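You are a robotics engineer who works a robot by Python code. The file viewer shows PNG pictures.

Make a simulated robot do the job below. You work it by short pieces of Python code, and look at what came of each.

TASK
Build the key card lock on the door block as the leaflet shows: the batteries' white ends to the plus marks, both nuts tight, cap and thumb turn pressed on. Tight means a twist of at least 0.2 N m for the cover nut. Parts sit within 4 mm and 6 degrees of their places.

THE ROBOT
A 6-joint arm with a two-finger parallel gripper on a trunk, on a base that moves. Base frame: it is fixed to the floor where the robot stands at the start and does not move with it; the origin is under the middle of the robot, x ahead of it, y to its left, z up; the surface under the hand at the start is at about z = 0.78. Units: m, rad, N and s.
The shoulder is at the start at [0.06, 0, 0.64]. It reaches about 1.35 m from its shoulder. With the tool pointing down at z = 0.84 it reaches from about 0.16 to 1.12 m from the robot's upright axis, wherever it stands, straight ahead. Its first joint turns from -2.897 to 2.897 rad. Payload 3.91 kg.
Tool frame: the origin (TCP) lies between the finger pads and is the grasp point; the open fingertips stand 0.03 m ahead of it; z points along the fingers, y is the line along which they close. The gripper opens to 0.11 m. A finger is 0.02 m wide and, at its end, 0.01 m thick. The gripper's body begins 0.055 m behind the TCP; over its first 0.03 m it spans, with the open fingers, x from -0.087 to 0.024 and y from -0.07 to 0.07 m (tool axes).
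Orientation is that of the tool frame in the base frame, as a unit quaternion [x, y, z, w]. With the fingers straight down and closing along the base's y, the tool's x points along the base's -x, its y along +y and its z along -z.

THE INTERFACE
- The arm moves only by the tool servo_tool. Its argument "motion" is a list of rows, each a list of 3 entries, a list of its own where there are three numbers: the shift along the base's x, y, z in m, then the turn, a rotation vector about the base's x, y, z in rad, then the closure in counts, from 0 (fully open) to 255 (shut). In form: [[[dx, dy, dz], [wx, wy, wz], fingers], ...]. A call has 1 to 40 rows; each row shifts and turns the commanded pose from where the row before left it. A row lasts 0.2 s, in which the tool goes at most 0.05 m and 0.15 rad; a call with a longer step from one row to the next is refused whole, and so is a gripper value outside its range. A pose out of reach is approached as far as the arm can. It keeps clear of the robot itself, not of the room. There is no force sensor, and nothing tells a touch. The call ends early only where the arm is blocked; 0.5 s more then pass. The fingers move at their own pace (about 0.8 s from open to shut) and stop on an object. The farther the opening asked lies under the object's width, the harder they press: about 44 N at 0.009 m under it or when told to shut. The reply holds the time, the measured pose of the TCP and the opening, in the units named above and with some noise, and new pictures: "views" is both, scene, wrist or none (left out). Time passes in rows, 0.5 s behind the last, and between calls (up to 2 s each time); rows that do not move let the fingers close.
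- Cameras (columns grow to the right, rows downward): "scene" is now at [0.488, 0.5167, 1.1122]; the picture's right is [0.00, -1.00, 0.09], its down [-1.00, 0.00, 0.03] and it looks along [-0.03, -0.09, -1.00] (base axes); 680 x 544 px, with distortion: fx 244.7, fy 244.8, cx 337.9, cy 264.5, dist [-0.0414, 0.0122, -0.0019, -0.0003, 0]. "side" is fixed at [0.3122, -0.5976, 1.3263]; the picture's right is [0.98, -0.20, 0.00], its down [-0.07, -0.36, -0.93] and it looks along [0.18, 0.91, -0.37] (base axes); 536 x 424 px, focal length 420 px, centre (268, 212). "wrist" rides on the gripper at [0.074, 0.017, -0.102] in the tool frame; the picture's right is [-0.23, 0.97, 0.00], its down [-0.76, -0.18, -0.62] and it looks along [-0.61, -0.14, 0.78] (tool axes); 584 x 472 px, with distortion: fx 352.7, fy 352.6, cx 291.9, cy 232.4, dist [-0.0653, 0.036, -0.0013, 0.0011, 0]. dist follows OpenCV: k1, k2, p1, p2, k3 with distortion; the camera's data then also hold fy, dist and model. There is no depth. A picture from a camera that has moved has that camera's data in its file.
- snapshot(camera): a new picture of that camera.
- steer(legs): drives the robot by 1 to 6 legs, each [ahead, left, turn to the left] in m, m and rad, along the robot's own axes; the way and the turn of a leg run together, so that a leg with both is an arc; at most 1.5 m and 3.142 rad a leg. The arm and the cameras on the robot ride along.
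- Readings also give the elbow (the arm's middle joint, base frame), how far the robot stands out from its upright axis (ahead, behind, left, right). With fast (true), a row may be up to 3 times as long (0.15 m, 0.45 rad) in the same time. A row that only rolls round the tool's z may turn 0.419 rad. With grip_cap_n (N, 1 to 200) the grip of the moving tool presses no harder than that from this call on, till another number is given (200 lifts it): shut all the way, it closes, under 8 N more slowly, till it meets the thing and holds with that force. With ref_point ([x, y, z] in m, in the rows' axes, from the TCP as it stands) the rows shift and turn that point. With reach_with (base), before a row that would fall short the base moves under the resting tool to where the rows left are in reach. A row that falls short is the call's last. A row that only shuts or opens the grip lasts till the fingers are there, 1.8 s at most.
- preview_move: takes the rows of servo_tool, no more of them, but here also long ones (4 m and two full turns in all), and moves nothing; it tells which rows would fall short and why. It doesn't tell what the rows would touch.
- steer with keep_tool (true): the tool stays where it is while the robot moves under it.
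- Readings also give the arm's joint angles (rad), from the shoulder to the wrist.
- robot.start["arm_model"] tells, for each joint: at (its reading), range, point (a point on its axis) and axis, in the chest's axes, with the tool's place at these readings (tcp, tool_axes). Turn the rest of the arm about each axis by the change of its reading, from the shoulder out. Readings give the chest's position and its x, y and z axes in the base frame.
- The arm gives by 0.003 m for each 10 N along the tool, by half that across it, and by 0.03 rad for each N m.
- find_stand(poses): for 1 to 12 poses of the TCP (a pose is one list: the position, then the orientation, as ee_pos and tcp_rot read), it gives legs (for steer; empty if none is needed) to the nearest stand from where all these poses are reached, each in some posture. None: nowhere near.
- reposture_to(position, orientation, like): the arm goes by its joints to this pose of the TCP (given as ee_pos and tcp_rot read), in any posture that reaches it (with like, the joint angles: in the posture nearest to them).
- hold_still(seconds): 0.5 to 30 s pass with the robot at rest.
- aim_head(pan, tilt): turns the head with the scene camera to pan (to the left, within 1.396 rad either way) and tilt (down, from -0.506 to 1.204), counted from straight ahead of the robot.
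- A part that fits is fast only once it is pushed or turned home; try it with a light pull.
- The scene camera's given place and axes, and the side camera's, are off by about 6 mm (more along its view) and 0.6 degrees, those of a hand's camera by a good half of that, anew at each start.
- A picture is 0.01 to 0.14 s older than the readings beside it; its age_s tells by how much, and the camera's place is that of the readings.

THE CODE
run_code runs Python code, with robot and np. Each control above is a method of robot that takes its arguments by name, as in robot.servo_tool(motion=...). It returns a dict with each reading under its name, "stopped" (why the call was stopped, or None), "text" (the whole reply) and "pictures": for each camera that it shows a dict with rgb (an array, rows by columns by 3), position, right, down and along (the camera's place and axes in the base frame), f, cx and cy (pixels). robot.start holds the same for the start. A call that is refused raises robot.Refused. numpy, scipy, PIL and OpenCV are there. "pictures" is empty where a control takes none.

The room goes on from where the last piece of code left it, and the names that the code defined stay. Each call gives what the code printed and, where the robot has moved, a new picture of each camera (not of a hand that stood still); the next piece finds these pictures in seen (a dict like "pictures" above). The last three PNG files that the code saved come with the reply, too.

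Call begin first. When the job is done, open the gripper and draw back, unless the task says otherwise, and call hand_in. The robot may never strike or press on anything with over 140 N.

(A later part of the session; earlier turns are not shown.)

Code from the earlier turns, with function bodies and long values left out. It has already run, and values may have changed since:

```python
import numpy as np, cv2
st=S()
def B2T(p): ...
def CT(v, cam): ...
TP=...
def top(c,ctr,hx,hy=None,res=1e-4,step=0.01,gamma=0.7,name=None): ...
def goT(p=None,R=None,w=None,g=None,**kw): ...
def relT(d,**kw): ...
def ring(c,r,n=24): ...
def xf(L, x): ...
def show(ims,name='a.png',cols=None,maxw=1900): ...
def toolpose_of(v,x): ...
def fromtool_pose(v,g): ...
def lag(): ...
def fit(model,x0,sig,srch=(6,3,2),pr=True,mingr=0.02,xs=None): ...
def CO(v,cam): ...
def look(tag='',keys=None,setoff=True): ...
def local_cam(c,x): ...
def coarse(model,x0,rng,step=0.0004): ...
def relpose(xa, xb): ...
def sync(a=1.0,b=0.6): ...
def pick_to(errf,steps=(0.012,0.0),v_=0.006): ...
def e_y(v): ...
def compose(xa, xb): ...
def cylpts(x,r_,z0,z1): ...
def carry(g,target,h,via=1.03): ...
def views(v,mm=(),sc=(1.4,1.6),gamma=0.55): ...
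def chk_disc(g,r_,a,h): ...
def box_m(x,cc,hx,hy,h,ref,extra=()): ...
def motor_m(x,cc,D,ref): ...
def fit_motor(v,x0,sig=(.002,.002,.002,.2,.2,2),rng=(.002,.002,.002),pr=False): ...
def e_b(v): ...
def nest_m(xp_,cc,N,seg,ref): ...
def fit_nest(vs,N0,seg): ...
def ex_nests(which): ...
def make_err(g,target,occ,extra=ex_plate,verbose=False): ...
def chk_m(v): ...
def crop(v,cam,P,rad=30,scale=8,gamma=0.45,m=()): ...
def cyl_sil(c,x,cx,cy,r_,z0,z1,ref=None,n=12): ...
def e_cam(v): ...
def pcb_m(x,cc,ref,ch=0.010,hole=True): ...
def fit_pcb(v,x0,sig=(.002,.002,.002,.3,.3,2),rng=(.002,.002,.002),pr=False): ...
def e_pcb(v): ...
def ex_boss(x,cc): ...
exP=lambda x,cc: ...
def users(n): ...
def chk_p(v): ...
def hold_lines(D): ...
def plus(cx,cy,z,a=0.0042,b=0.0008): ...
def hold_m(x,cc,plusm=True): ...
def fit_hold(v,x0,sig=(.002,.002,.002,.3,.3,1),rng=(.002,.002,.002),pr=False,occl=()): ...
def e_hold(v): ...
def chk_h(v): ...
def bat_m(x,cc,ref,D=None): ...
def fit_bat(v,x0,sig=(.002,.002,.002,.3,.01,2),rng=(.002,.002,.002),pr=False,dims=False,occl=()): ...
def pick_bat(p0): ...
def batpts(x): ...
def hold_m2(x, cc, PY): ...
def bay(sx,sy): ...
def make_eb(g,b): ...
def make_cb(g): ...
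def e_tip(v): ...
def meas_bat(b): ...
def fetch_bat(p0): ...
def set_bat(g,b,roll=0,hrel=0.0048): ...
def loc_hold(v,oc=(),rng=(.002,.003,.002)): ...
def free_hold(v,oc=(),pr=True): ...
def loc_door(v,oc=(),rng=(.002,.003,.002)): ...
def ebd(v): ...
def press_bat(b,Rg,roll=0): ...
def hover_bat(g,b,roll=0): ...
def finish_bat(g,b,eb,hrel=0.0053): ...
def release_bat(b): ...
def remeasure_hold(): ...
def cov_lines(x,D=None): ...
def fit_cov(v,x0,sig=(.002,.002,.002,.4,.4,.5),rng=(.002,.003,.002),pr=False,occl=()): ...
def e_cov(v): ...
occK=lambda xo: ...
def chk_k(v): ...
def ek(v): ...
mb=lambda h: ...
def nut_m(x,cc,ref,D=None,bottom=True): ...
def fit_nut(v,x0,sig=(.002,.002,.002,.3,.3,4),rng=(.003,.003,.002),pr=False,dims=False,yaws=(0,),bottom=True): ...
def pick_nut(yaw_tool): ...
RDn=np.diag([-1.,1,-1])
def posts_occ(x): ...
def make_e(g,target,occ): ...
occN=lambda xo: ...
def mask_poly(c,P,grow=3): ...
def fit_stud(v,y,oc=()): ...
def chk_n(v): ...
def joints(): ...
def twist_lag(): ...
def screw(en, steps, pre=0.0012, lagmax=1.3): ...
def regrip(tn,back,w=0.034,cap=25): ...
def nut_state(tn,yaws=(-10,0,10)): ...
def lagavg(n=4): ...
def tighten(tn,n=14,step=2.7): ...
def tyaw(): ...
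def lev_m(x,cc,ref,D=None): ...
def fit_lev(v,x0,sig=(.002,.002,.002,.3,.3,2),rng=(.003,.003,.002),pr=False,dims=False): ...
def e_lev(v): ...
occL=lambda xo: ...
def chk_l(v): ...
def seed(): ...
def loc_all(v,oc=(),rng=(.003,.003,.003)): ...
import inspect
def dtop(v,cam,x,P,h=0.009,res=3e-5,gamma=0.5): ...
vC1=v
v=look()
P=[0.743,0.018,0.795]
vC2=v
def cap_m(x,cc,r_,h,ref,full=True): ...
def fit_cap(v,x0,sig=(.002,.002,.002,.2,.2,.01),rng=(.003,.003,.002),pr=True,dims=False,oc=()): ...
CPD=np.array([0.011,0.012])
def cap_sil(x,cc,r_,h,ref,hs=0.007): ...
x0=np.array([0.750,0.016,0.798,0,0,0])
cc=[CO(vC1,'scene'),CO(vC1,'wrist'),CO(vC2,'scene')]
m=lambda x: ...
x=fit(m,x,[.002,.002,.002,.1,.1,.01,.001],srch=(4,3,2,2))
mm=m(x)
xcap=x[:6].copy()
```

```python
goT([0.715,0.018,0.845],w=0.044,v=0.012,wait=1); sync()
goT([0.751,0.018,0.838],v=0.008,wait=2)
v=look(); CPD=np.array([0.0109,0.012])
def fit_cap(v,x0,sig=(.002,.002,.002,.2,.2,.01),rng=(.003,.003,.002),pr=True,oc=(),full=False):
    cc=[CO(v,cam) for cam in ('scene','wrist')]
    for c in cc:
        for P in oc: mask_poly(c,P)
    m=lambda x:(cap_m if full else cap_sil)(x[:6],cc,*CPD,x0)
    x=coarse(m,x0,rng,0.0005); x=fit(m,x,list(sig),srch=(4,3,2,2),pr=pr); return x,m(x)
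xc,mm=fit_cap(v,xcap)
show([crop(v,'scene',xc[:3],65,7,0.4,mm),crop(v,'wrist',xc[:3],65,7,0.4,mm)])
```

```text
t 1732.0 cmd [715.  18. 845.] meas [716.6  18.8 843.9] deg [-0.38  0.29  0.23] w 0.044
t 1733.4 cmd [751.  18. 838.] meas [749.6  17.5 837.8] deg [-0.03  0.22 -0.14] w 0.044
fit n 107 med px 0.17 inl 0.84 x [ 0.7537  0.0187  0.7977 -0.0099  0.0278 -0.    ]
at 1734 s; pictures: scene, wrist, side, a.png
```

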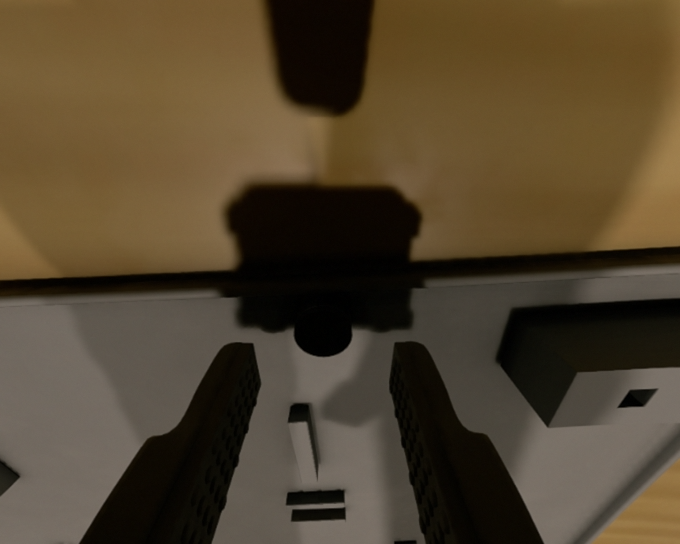

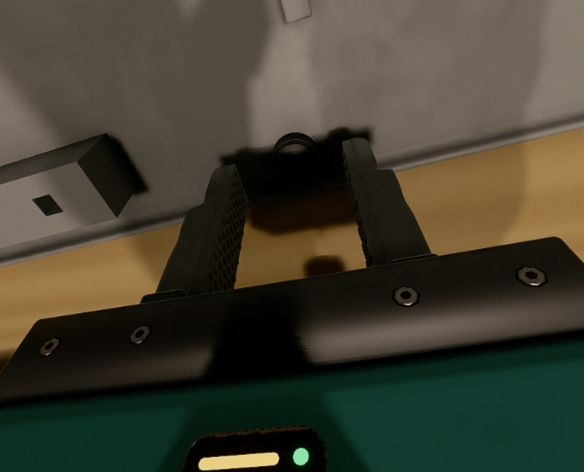

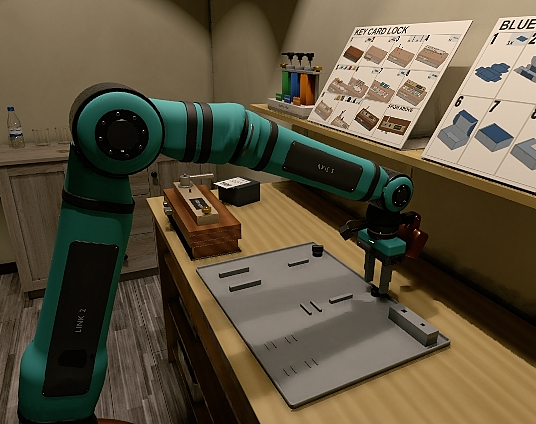

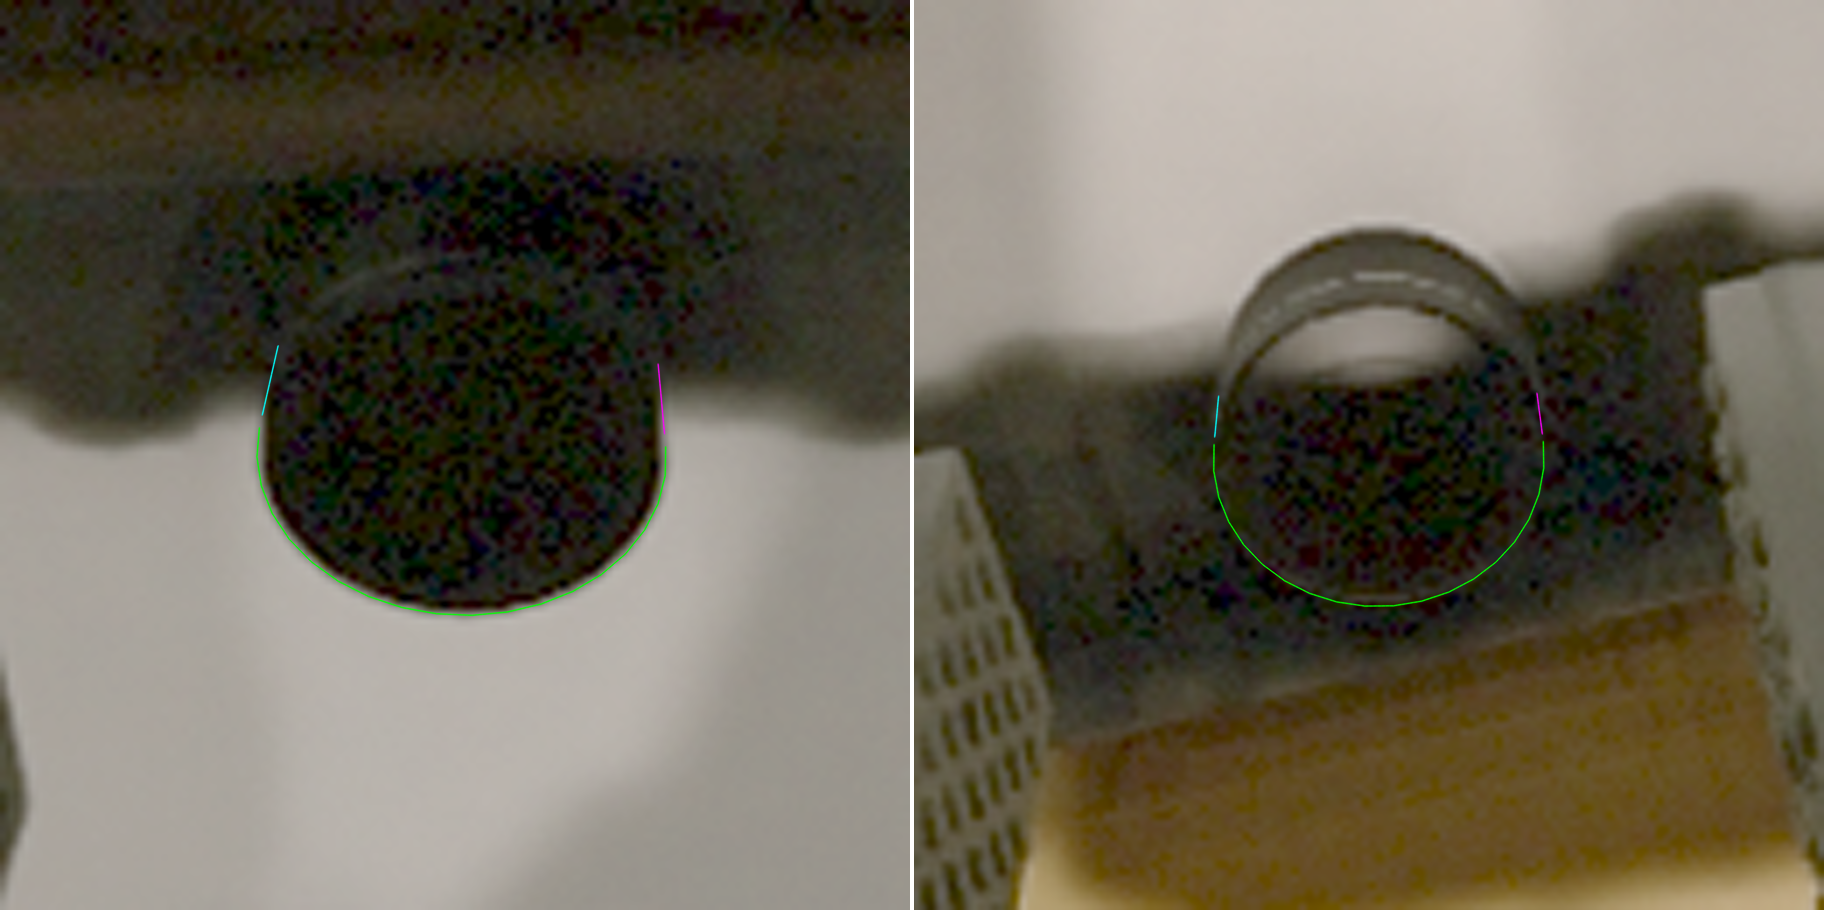

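```python
cc=[CO(v,cam) for cam in ('scene','wrist')]
def arc(c,x,r_,z,ref,near=True,sp=1.1):
    C=local_cam(c,ref); th=np.arctan2(C[1],C[0])+(0 if near else np.pi); t=th+np.linspace(-sp,sp,16); return (c,xf(np.c_[r_*np.cos(t),r_*np.sin(t),z+0*t],x))
x0=xc.copy()
m=lambda x:[arc(cc[0],x[:6],x[6],0,x0,False,1.7),arc(cc[1],x[:6],x[6],-x[7],x0,True,1.2),arc(cc[1],x[:6],x[6]-0.0003,0,x0,True,0.7)]
x=fit(m,np.r_[xc,0.0109,0.012],[.001,.001,.001,.1,.1,.01,.0003,.003],srch=(3,2,2)); mm=m(x)
show([crop(v,'scene',xc[:3],45,9,0.4,mm),crop(v,'wrist',xc[:3],45,9,0.4,mm)])
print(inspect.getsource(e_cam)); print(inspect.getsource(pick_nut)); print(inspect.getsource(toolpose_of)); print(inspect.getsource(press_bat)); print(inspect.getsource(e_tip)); print(TP if np.size(TP)<20 else '')
```

```text
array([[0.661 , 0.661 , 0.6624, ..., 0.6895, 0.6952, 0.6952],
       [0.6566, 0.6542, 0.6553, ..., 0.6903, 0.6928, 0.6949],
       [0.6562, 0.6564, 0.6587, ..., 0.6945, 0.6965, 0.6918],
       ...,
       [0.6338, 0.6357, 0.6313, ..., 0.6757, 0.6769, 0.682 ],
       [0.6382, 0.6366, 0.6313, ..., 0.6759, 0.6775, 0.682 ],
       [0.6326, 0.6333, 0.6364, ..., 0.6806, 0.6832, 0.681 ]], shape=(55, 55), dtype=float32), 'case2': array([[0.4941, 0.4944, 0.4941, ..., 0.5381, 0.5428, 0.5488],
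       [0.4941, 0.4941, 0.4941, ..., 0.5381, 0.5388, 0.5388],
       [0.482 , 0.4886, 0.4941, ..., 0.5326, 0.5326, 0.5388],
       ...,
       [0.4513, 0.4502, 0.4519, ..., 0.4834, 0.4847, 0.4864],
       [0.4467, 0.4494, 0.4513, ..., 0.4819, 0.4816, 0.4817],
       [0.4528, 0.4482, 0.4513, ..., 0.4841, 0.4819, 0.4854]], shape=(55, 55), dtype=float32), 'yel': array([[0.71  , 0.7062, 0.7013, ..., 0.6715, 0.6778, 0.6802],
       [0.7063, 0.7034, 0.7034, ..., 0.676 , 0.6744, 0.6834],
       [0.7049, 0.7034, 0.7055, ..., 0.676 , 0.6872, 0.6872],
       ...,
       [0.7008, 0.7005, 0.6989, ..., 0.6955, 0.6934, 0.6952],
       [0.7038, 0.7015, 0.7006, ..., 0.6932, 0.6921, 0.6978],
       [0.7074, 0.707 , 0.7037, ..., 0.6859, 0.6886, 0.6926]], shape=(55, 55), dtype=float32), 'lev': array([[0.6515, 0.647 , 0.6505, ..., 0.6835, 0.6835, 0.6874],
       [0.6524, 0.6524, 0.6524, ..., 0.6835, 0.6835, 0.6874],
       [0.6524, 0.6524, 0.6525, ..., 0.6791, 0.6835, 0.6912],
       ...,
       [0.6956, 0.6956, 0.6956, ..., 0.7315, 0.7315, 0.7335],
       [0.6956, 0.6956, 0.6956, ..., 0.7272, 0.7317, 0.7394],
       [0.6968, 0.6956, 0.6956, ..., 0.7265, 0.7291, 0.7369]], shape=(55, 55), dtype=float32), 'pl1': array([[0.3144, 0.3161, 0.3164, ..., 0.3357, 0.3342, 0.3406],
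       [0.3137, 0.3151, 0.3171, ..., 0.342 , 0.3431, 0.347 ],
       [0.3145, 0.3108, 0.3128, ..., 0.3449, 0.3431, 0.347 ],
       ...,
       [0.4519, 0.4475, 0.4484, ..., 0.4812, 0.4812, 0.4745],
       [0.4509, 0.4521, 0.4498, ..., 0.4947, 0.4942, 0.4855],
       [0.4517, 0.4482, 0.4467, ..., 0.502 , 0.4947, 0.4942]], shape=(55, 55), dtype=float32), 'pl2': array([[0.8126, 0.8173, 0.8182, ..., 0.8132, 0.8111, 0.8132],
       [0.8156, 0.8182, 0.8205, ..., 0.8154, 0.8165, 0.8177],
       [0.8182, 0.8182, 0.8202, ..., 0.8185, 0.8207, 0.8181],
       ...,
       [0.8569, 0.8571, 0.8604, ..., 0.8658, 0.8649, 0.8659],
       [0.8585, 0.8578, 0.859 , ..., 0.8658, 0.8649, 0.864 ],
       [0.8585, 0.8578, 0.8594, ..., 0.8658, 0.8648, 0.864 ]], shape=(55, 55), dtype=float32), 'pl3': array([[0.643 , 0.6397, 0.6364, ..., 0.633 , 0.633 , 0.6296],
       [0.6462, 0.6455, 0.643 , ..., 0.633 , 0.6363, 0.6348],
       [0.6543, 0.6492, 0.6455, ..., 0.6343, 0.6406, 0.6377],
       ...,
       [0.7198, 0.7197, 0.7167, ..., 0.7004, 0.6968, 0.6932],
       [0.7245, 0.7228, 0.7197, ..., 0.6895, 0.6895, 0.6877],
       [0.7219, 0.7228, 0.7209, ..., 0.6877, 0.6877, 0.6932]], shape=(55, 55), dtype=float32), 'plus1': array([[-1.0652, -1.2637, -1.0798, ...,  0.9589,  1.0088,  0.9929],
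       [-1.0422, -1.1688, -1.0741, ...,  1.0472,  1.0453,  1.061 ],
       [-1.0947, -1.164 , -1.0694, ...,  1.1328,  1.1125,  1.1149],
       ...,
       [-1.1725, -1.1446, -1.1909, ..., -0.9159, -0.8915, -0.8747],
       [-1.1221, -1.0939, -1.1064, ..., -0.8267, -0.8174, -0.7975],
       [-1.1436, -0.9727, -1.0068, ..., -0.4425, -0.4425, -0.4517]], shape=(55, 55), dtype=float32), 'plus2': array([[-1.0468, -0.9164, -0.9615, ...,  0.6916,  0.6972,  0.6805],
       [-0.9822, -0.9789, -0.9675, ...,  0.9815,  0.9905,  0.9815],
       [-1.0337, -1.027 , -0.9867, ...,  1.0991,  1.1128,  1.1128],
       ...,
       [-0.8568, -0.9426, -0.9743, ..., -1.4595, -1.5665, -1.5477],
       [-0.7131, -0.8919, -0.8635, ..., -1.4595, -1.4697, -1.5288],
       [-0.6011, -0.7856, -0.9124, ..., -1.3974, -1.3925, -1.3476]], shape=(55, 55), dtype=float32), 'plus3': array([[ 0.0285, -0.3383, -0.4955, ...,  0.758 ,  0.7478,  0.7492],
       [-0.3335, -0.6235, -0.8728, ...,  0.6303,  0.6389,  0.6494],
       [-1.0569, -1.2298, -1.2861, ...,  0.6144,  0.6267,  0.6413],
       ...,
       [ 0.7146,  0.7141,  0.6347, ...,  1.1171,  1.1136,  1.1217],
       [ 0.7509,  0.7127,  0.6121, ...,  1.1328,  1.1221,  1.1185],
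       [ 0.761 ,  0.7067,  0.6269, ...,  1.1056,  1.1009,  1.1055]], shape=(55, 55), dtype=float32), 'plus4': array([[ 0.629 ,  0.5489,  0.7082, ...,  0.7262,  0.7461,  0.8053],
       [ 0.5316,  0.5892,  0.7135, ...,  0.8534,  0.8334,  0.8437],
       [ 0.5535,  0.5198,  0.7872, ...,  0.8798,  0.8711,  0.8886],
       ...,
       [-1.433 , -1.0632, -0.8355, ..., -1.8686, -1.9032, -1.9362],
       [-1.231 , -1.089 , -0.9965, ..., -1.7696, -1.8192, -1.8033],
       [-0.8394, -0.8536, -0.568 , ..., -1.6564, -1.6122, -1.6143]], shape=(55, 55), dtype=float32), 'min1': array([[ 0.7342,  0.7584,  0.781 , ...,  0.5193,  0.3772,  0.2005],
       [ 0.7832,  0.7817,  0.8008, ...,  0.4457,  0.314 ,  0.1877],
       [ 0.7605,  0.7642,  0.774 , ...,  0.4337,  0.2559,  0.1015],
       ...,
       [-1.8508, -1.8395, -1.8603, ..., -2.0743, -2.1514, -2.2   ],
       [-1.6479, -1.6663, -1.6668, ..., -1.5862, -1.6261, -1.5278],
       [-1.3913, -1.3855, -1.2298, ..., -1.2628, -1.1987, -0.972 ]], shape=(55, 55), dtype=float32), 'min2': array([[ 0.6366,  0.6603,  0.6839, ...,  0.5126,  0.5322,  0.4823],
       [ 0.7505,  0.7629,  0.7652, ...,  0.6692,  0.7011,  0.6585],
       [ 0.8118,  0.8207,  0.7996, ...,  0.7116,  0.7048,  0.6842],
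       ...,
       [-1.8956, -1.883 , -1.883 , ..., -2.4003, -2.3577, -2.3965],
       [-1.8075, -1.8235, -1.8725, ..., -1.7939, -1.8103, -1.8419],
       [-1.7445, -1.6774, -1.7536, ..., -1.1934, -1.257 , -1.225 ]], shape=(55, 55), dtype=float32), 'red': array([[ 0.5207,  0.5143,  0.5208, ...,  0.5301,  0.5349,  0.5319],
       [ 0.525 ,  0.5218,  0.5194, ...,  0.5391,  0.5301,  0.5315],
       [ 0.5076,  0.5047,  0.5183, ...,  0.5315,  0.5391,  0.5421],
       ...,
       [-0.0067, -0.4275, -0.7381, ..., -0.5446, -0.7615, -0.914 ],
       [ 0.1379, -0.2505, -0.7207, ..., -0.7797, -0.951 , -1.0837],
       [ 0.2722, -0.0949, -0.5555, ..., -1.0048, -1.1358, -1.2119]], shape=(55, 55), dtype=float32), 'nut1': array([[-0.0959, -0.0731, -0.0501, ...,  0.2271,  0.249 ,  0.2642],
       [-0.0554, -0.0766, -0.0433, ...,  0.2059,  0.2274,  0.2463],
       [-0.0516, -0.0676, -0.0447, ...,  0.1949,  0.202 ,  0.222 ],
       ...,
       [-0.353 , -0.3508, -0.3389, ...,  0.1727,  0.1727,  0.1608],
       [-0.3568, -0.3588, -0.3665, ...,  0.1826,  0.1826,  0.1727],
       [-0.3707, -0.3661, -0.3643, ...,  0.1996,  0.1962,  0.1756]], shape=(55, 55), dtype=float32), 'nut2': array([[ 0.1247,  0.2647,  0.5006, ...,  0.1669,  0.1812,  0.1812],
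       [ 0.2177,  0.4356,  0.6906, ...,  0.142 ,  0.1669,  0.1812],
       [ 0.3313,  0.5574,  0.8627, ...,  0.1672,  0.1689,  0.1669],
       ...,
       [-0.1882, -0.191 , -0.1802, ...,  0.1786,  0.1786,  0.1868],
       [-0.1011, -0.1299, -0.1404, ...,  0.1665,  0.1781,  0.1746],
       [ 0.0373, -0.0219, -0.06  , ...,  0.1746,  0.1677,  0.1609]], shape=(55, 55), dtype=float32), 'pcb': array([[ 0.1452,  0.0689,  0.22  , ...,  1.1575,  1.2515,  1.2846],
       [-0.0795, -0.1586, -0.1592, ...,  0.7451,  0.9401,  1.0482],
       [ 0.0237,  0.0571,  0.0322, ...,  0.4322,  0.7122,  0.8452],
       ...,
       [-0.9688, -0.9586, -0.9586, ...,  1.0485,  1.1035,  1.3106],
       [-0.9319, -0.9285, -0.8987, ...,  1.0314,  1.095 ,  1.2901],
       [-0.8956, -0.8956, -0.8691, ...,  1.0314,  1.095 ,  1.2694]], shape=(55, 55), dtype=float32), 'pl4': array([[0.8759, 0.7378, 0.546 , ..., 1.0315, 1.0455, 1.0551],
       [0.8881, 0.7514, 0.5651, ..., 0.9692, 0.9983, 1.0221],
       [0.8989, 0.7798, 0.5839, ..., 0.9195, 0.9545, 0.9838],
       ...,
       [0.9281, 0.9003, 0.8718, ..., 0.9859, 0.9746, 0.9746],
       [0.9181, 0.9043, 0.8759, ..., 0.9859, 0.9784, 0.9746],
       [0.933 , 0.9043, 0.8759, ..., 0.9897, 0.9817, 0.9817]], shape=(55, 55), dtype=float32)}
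at 1734 s; pictures: a.png
```

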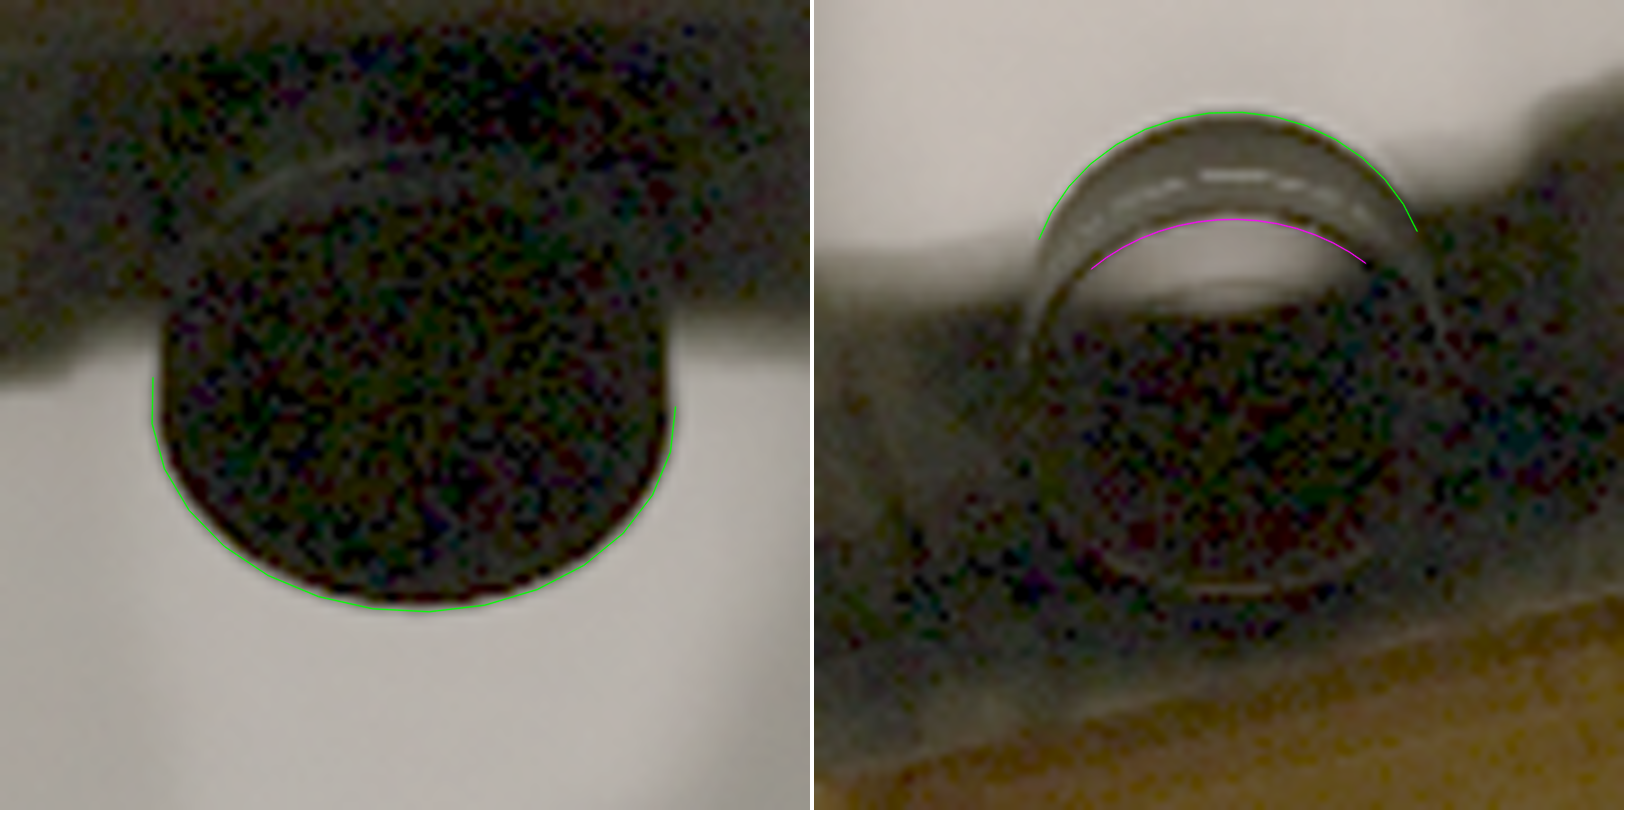

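```python
CPD=np.array([0.0109,0.0126]); st.xc=x[:6].copy()
def cap_m2(x,cc,ref):
    r_,h=CPD
    return [arc(cc[0],x,r_,0,ref,False,1.7),arc(cc[0],x,r_,-h,ref,True,1.0),arc(cc[1],x,r_,-h,ref,True,1.2),arc(cc[1],x,r_-0.0003,0,ref,True,0.7),arc(cc[1],x,r_,0,ref,False,1.2)]
def fit_cap2(v,x0,sig=(.002,.002,.002,.2,.2,.01),rng=(.002,.002,.002),pr=False):
    cc=[CO(v,cam) for cam in ('scene','wrist')]; m=lambda x:cap_m2(x,cc,x0)
    x=coarse(m,x0,rng,0.0005); x=fit(m,x,list(sig),srch=(3,2,2),pr=pr); return x,m(x)
def e_cap(v):
    x,mm=fit_cap2(v,np.r_[st.xc[:3],0,0,0],pr=True); st.xc=x; v['mm']=mm
    return x[:3]+[-0.0005,0,0.0293-0.0095]-B2T(v['p'])
goT(w=0.036,wait=1,q=True)
v,e=pick_to(e_cap,(0.010,))
show([crop(v,'scene',st.xc[:3],75,6,0.4,v['mm']),crop(v,'wrist',st.xc[:3],75,6,0.4,v['mm'])])
```

```text
fit n 150 med px 0.2 inl 0.87 x [ 0.7536  0.0182  0.7971  0.0523 -0.0409  0.    ]
   err [  2.1   0.2 -21.1]
fit n 150 med px 0.18 inl 0.83 x [ 0.7537  0.0185  0.7971  0.0176 -0.0841  0.    ]
   err [  0.    0.3 -10. ]
at 1736 s; pictures: scene, wrist, side, a.png
```

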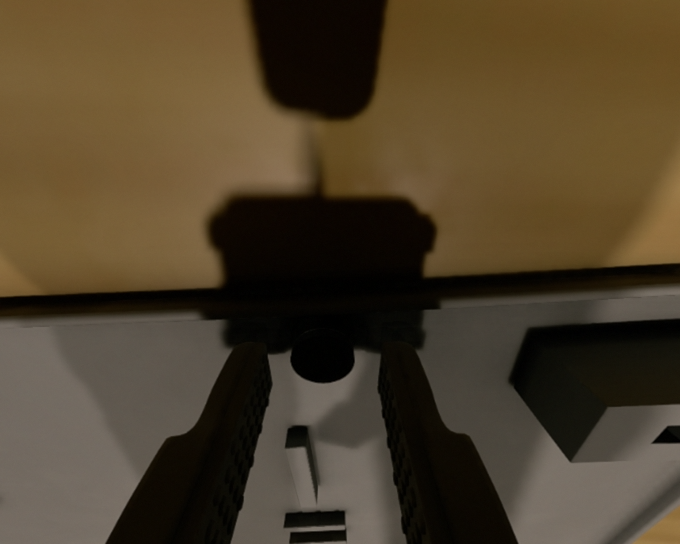

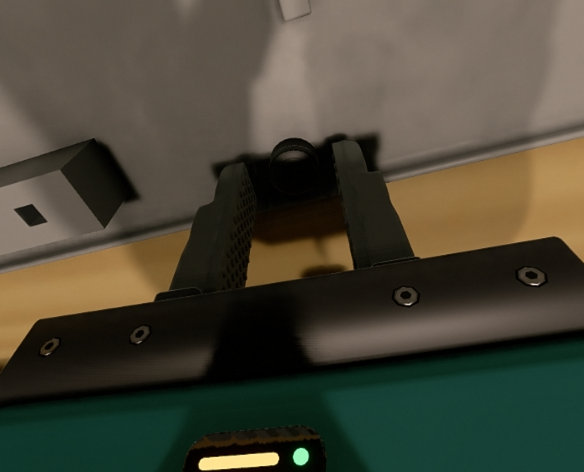

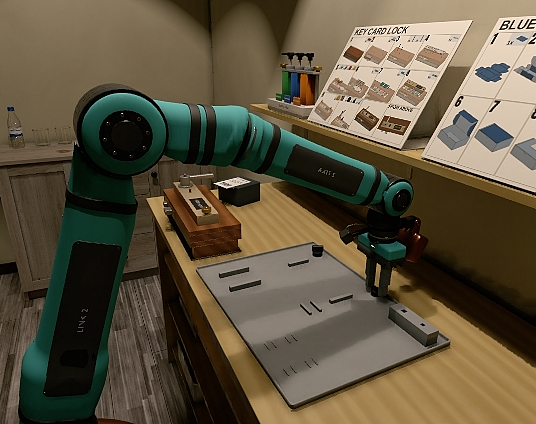

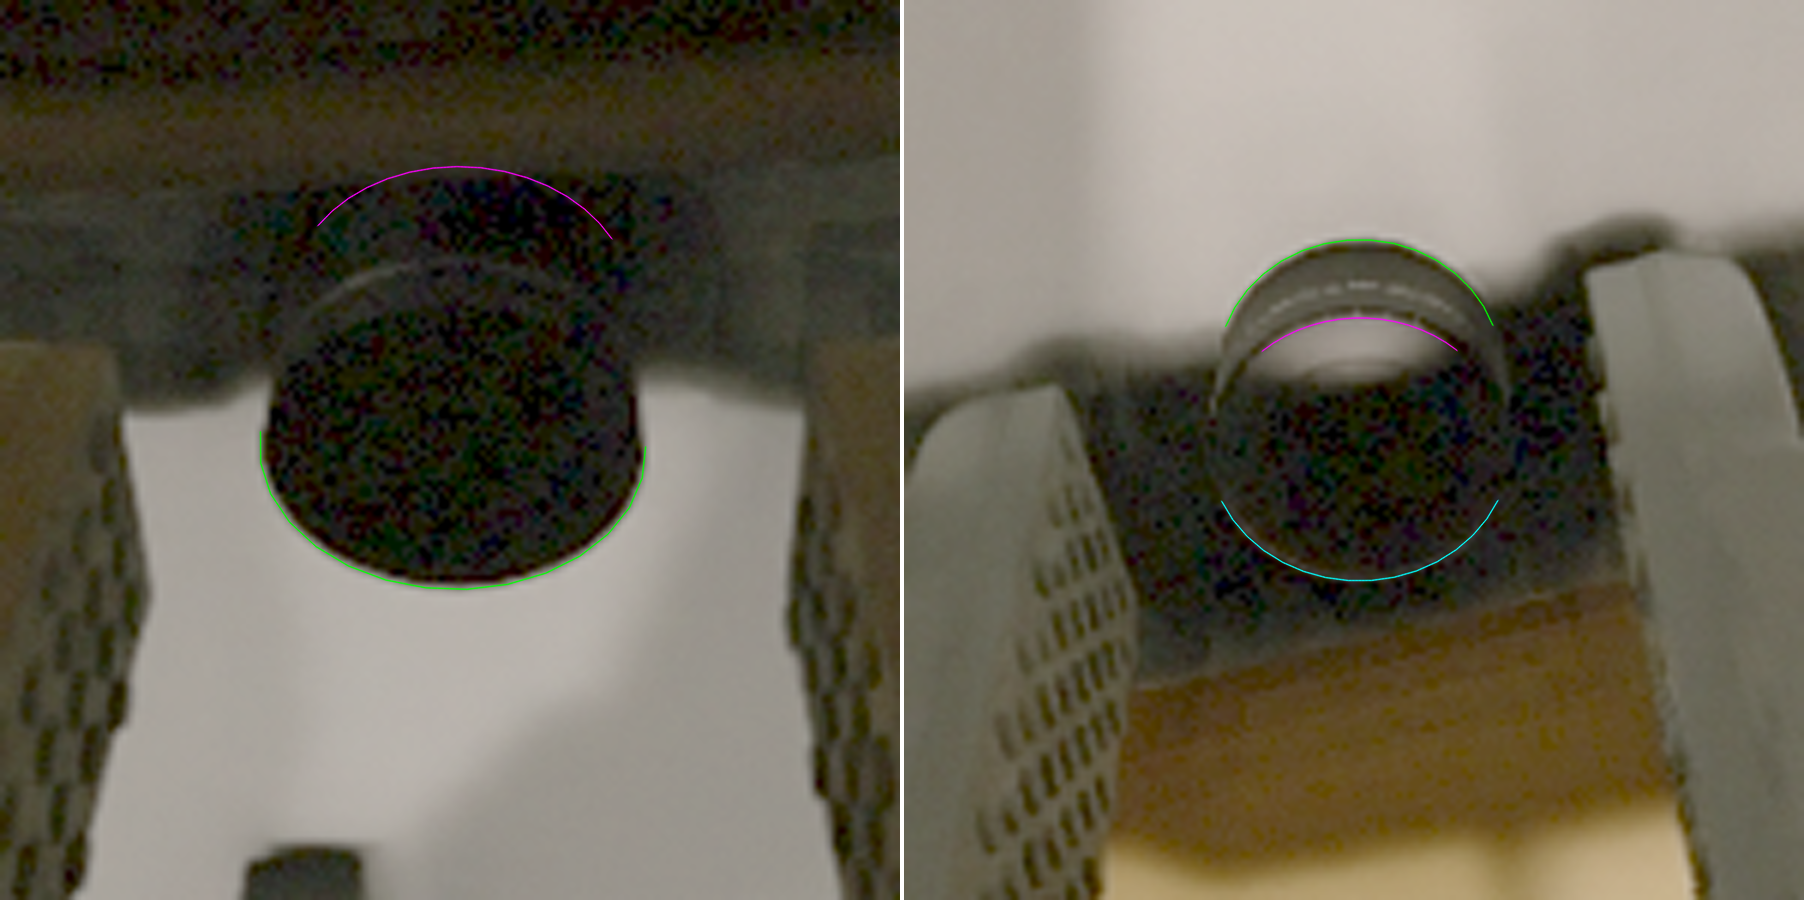

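```python
show([top(CT(vC2,'scene'),[0.76,0.02,0.7855],0.025,0.05,res=1.2e-4,step=0.01,gamma=0.5)])
```

```text
at 1736 s; pictures: a.png
```

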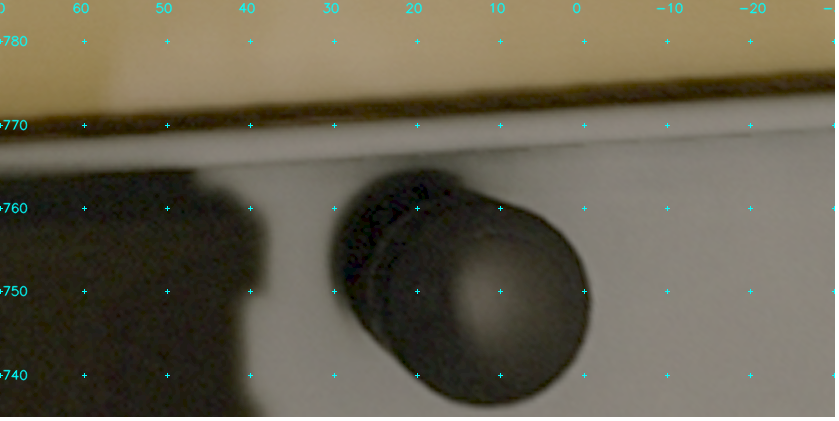

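```python
relT([-0.0005,0,0],w=0.030,wait=1,q=True)
v,e=pick_to(lambda v:e_cap(v)+[-0.0005,0,0],(0.003,0.0),v_=0.003)
print(lag())
goT(g=255,wait=6,grip_cap_n=12)
v=look(); e=e_cap(v); print(np.round(e*1e3,2))
goT(g=255,wait=4,grip_cap_n=35)
relT([0,0,0.012],v=0.004,wait=1,q=True); relT([-0.07,0,0.01],v=0.012,wait=3)
v=look(); x0=fromtool_pose(v,(np.array([-0.001,0,0.0198]),RDn)); x,mm=fit_cap2(v,x0,sig=(.002,.002,.002,2,2,.01),pr=True); gcap=toolpose_of(v,x); print(gcap[0]*1e3, np.round(relpose(x,x0),4))
show([crop(v,'scene',x[:3],75,6,0.4,mm),crop(v,'wrist',x[:3],75,6,0.4,mm)])
```

```text
fit n 145 med px 0.18 inl 0.86 x [ 0.7542  0.0182  0.7974  0.0412 -0.0415  0.    ]
   err [ 0.6  0.  -9.6]
fit n 142 med px 0.21 inl 0.81 x [ 0.7531  0.0194  0.7967  0.011  -0.0943  0.    ]
   err [-1.1  1.2 -3.7]
fit n 144 med px 0.18 inl 0.78 x [ 0.7537  0.0196  0.7972  0.04   -0.0357 -0.    ]
   err [0.6 0.2 0.5]
[-0.0014 -0.0019  0.0008]
t 1742.0 cmd [752.1  19.4 816.5] meas [751.1  17.5 817.7] deg [-0.26  0.24  0.09] w 0.0207
fit n 106 med px 0.18 inl 0.8 x [ 0.7537  0.0191  0.7965 -0.0424 -0.0481  0.    ]
[ 1.07 -0.28 -0.17]
t 1743.4 cmd [752.1  19.4 816.5] meas [751.1  17.5 817.8] deg [ 0.33  0.3  -0.14] w 0.0203
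t 1746.5 cmd [682.1  19.4 838.5] meas [681.2  16.9 838.6] deg [ 0.33  0.3  -0.02] w 0.0203
fit n 104 med px 0.2 inl 0.96 x [ 0.683   0.0194  0.8185 -0.458  -2.3636  0.288 ]
[-0.9998 -0.0435 20.0049] [-0.     -0.     -0.0002 -0.6147 -2.6921  0.0018]
at 1747 s; pictures: scene, wrist, side, a.png
```

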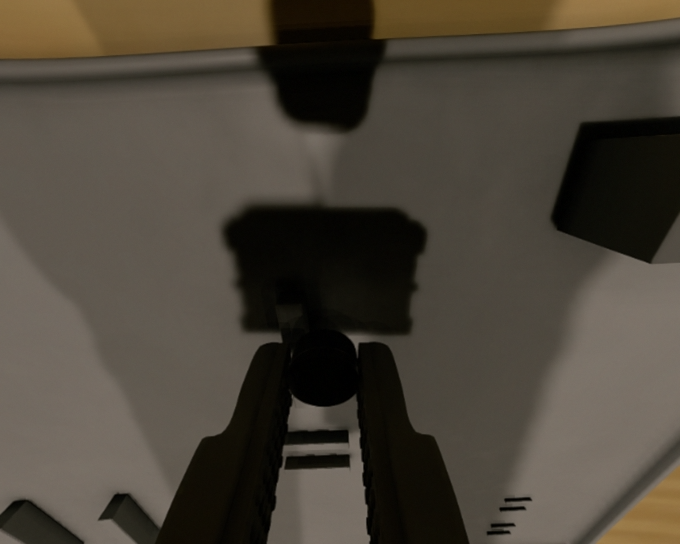

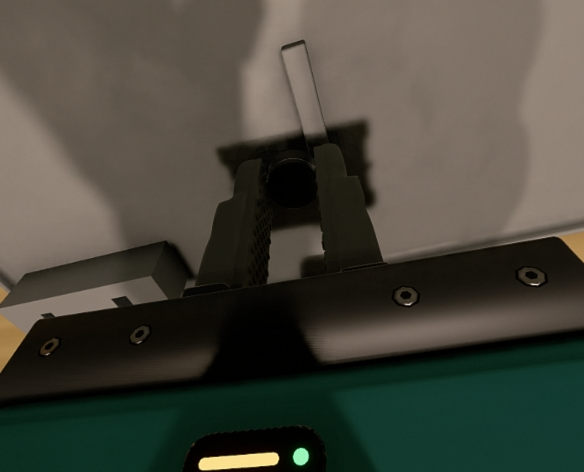

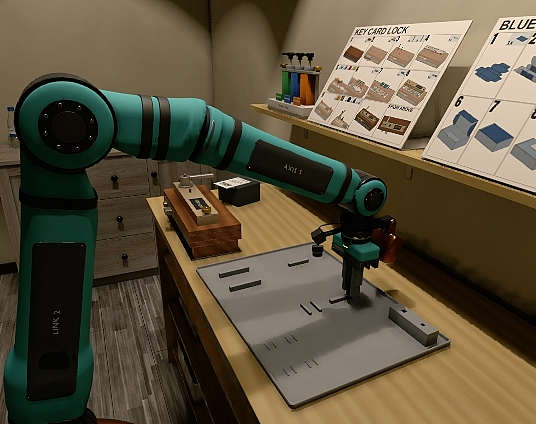

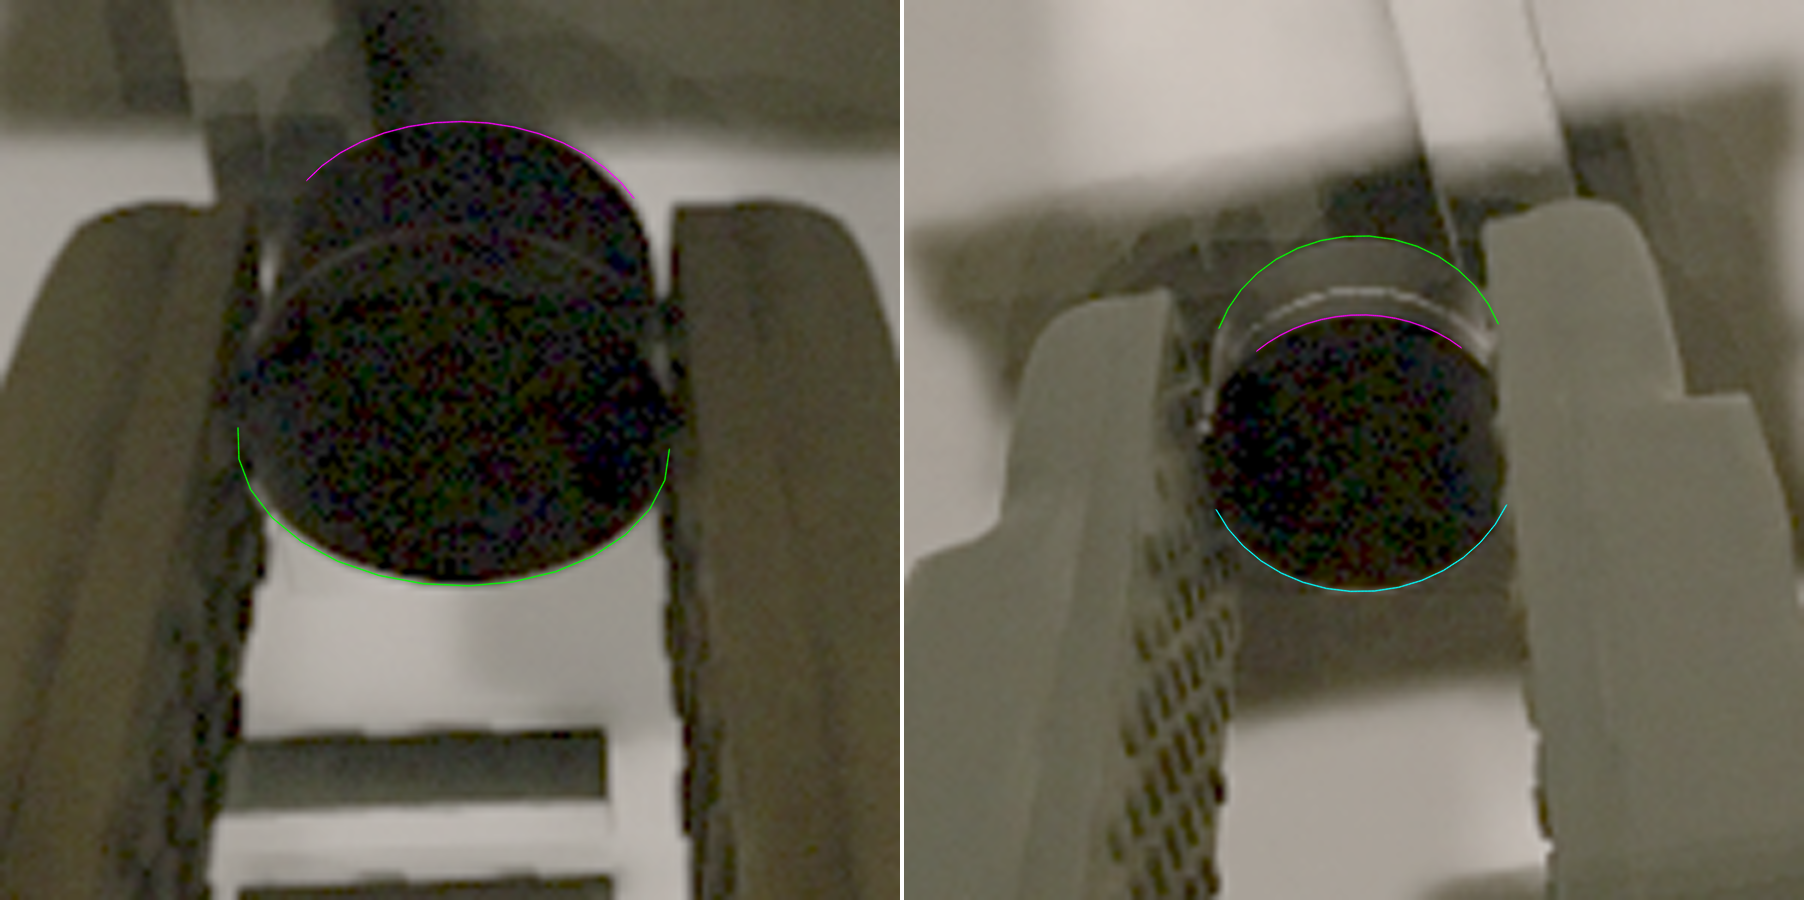

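```python
goT([0.62,0.06,0.93],v=0.02,wait=0,q=True); goT([0.56,0.12,1.0],v=0.025,wait=3)
v=look(); x0=fromtool_pose(v,(gcap[0],RDn))
cc=[CO(v,cam) for cam in ('scene','wrist')]
m=lambda x:[arc(cc[0],x[:6],x[6],0,x0,False,1.2),arc(cc[0],x[:6],x[8],-x[7],x0,True,1.2),arc(cc[1],x[:6],x[8],-x[7],x0,True,1.2),arc(cc[1],x[:6],x[6]-0.0003,0,x0,True,0.9),arc(cc[1],x[:6],x[6],0,x0,False,1.2)]
x=fit(m,np.r_[x0,0.0109,0.0126,0.0109],[.001,.001,.001,3,3,.01,.0003,.001,.0005],srch=(3,2,2)); mm=m(x); q=relpose(x[:6],x0); print(np.round(q[:3]*1e3,2),np.round(q[3:],1))
show([crop(v,'scene',x[:3],55,8,0.4,mm),crop(v,'wrist',x[:3],45,10,0.4,mm)])
```

```text
t 1750.2 cmd [ 560.  120. 1000.] meas [ 560.5  119.3 1001. ] deg [ 0.09  0.21 -0.02] w 0.0203
fit n 98 med px 0.1 inl 0.97 x [ 0.561   0.1198  0.9798 -0.0161 -1.6757  0.288   0.0111  0.0124  0.0107]
[ 0.13 -0.11 -0.15] [ 0.1 -1.9 -0. ]
at 1751 s; pictures: scene, wrist, side, a.png
```

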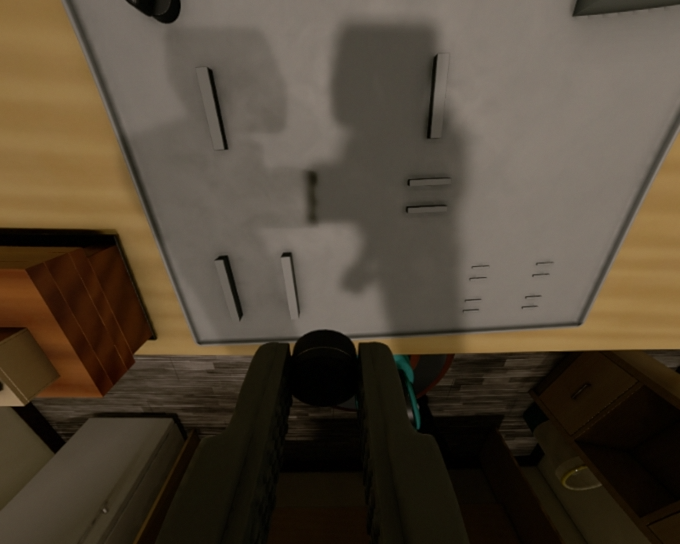

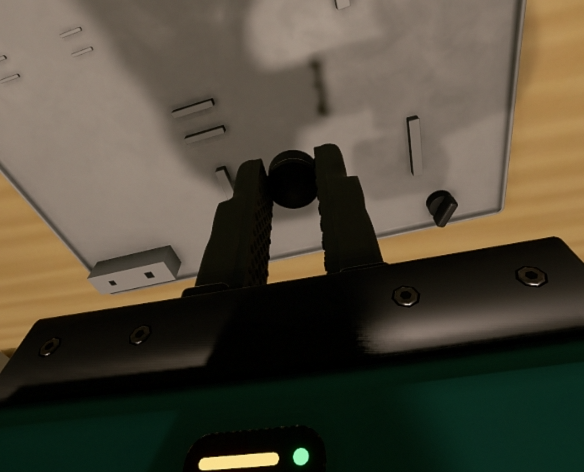

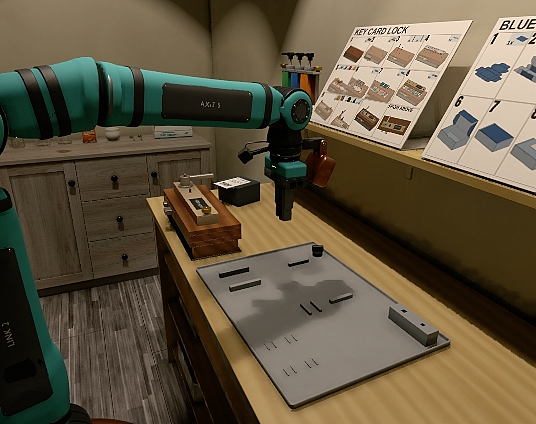

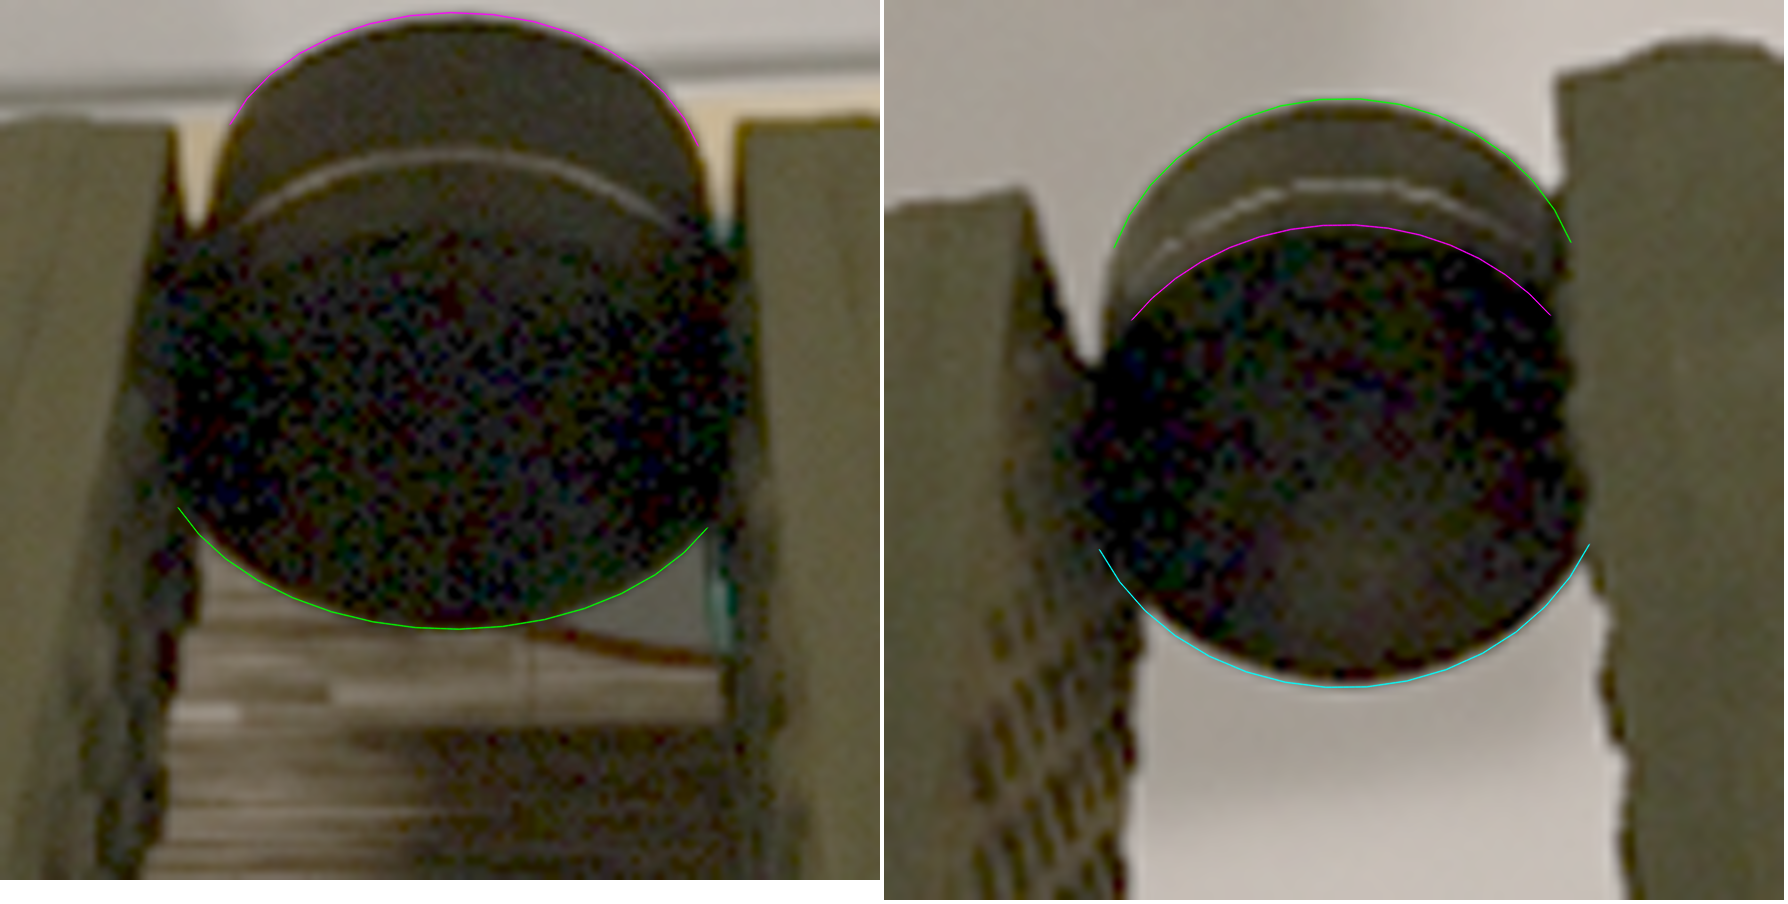

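```python
xb_=compose(x[:6],np.array([0,0,-0.0124,0,0,0])); xb_[4]=x0[4]-1.2   # cap's bottom centre
gcap=toolpose_of(v,xb_); print(gcap[0]*1e3)
tcap=np.array([0.0007,0.0323,0.0712,0,0,0.0])
occC=lambda xo:[cylpts(xo,0.0115,0,0.013)]
ecap=make_e(gcap,tcap,occC)
carry(gcap,tcap,0.012,via=1.04)
v=look(); e=ecap(v); print(np.round(e*1e3,2),v['fq'],np.round(v['rel'][3:],2))
views(v)
```

```text
[-1.5461 -0.1387 32.5492]
t 1757.0 cmd [460.  648.5 982. ] meas [461.2 650.3 982.7] deg [ 0.06 -0.16 -0.27] w 0.0203
[  0.31   0.1  -10.96] (1010, np.float64(0.11770276517434852), np.float64(0.9524752475247524)) [-0.14 -0.1  -0.07]
at 1757 s; pictures: scene, wrist, side, a.png
```

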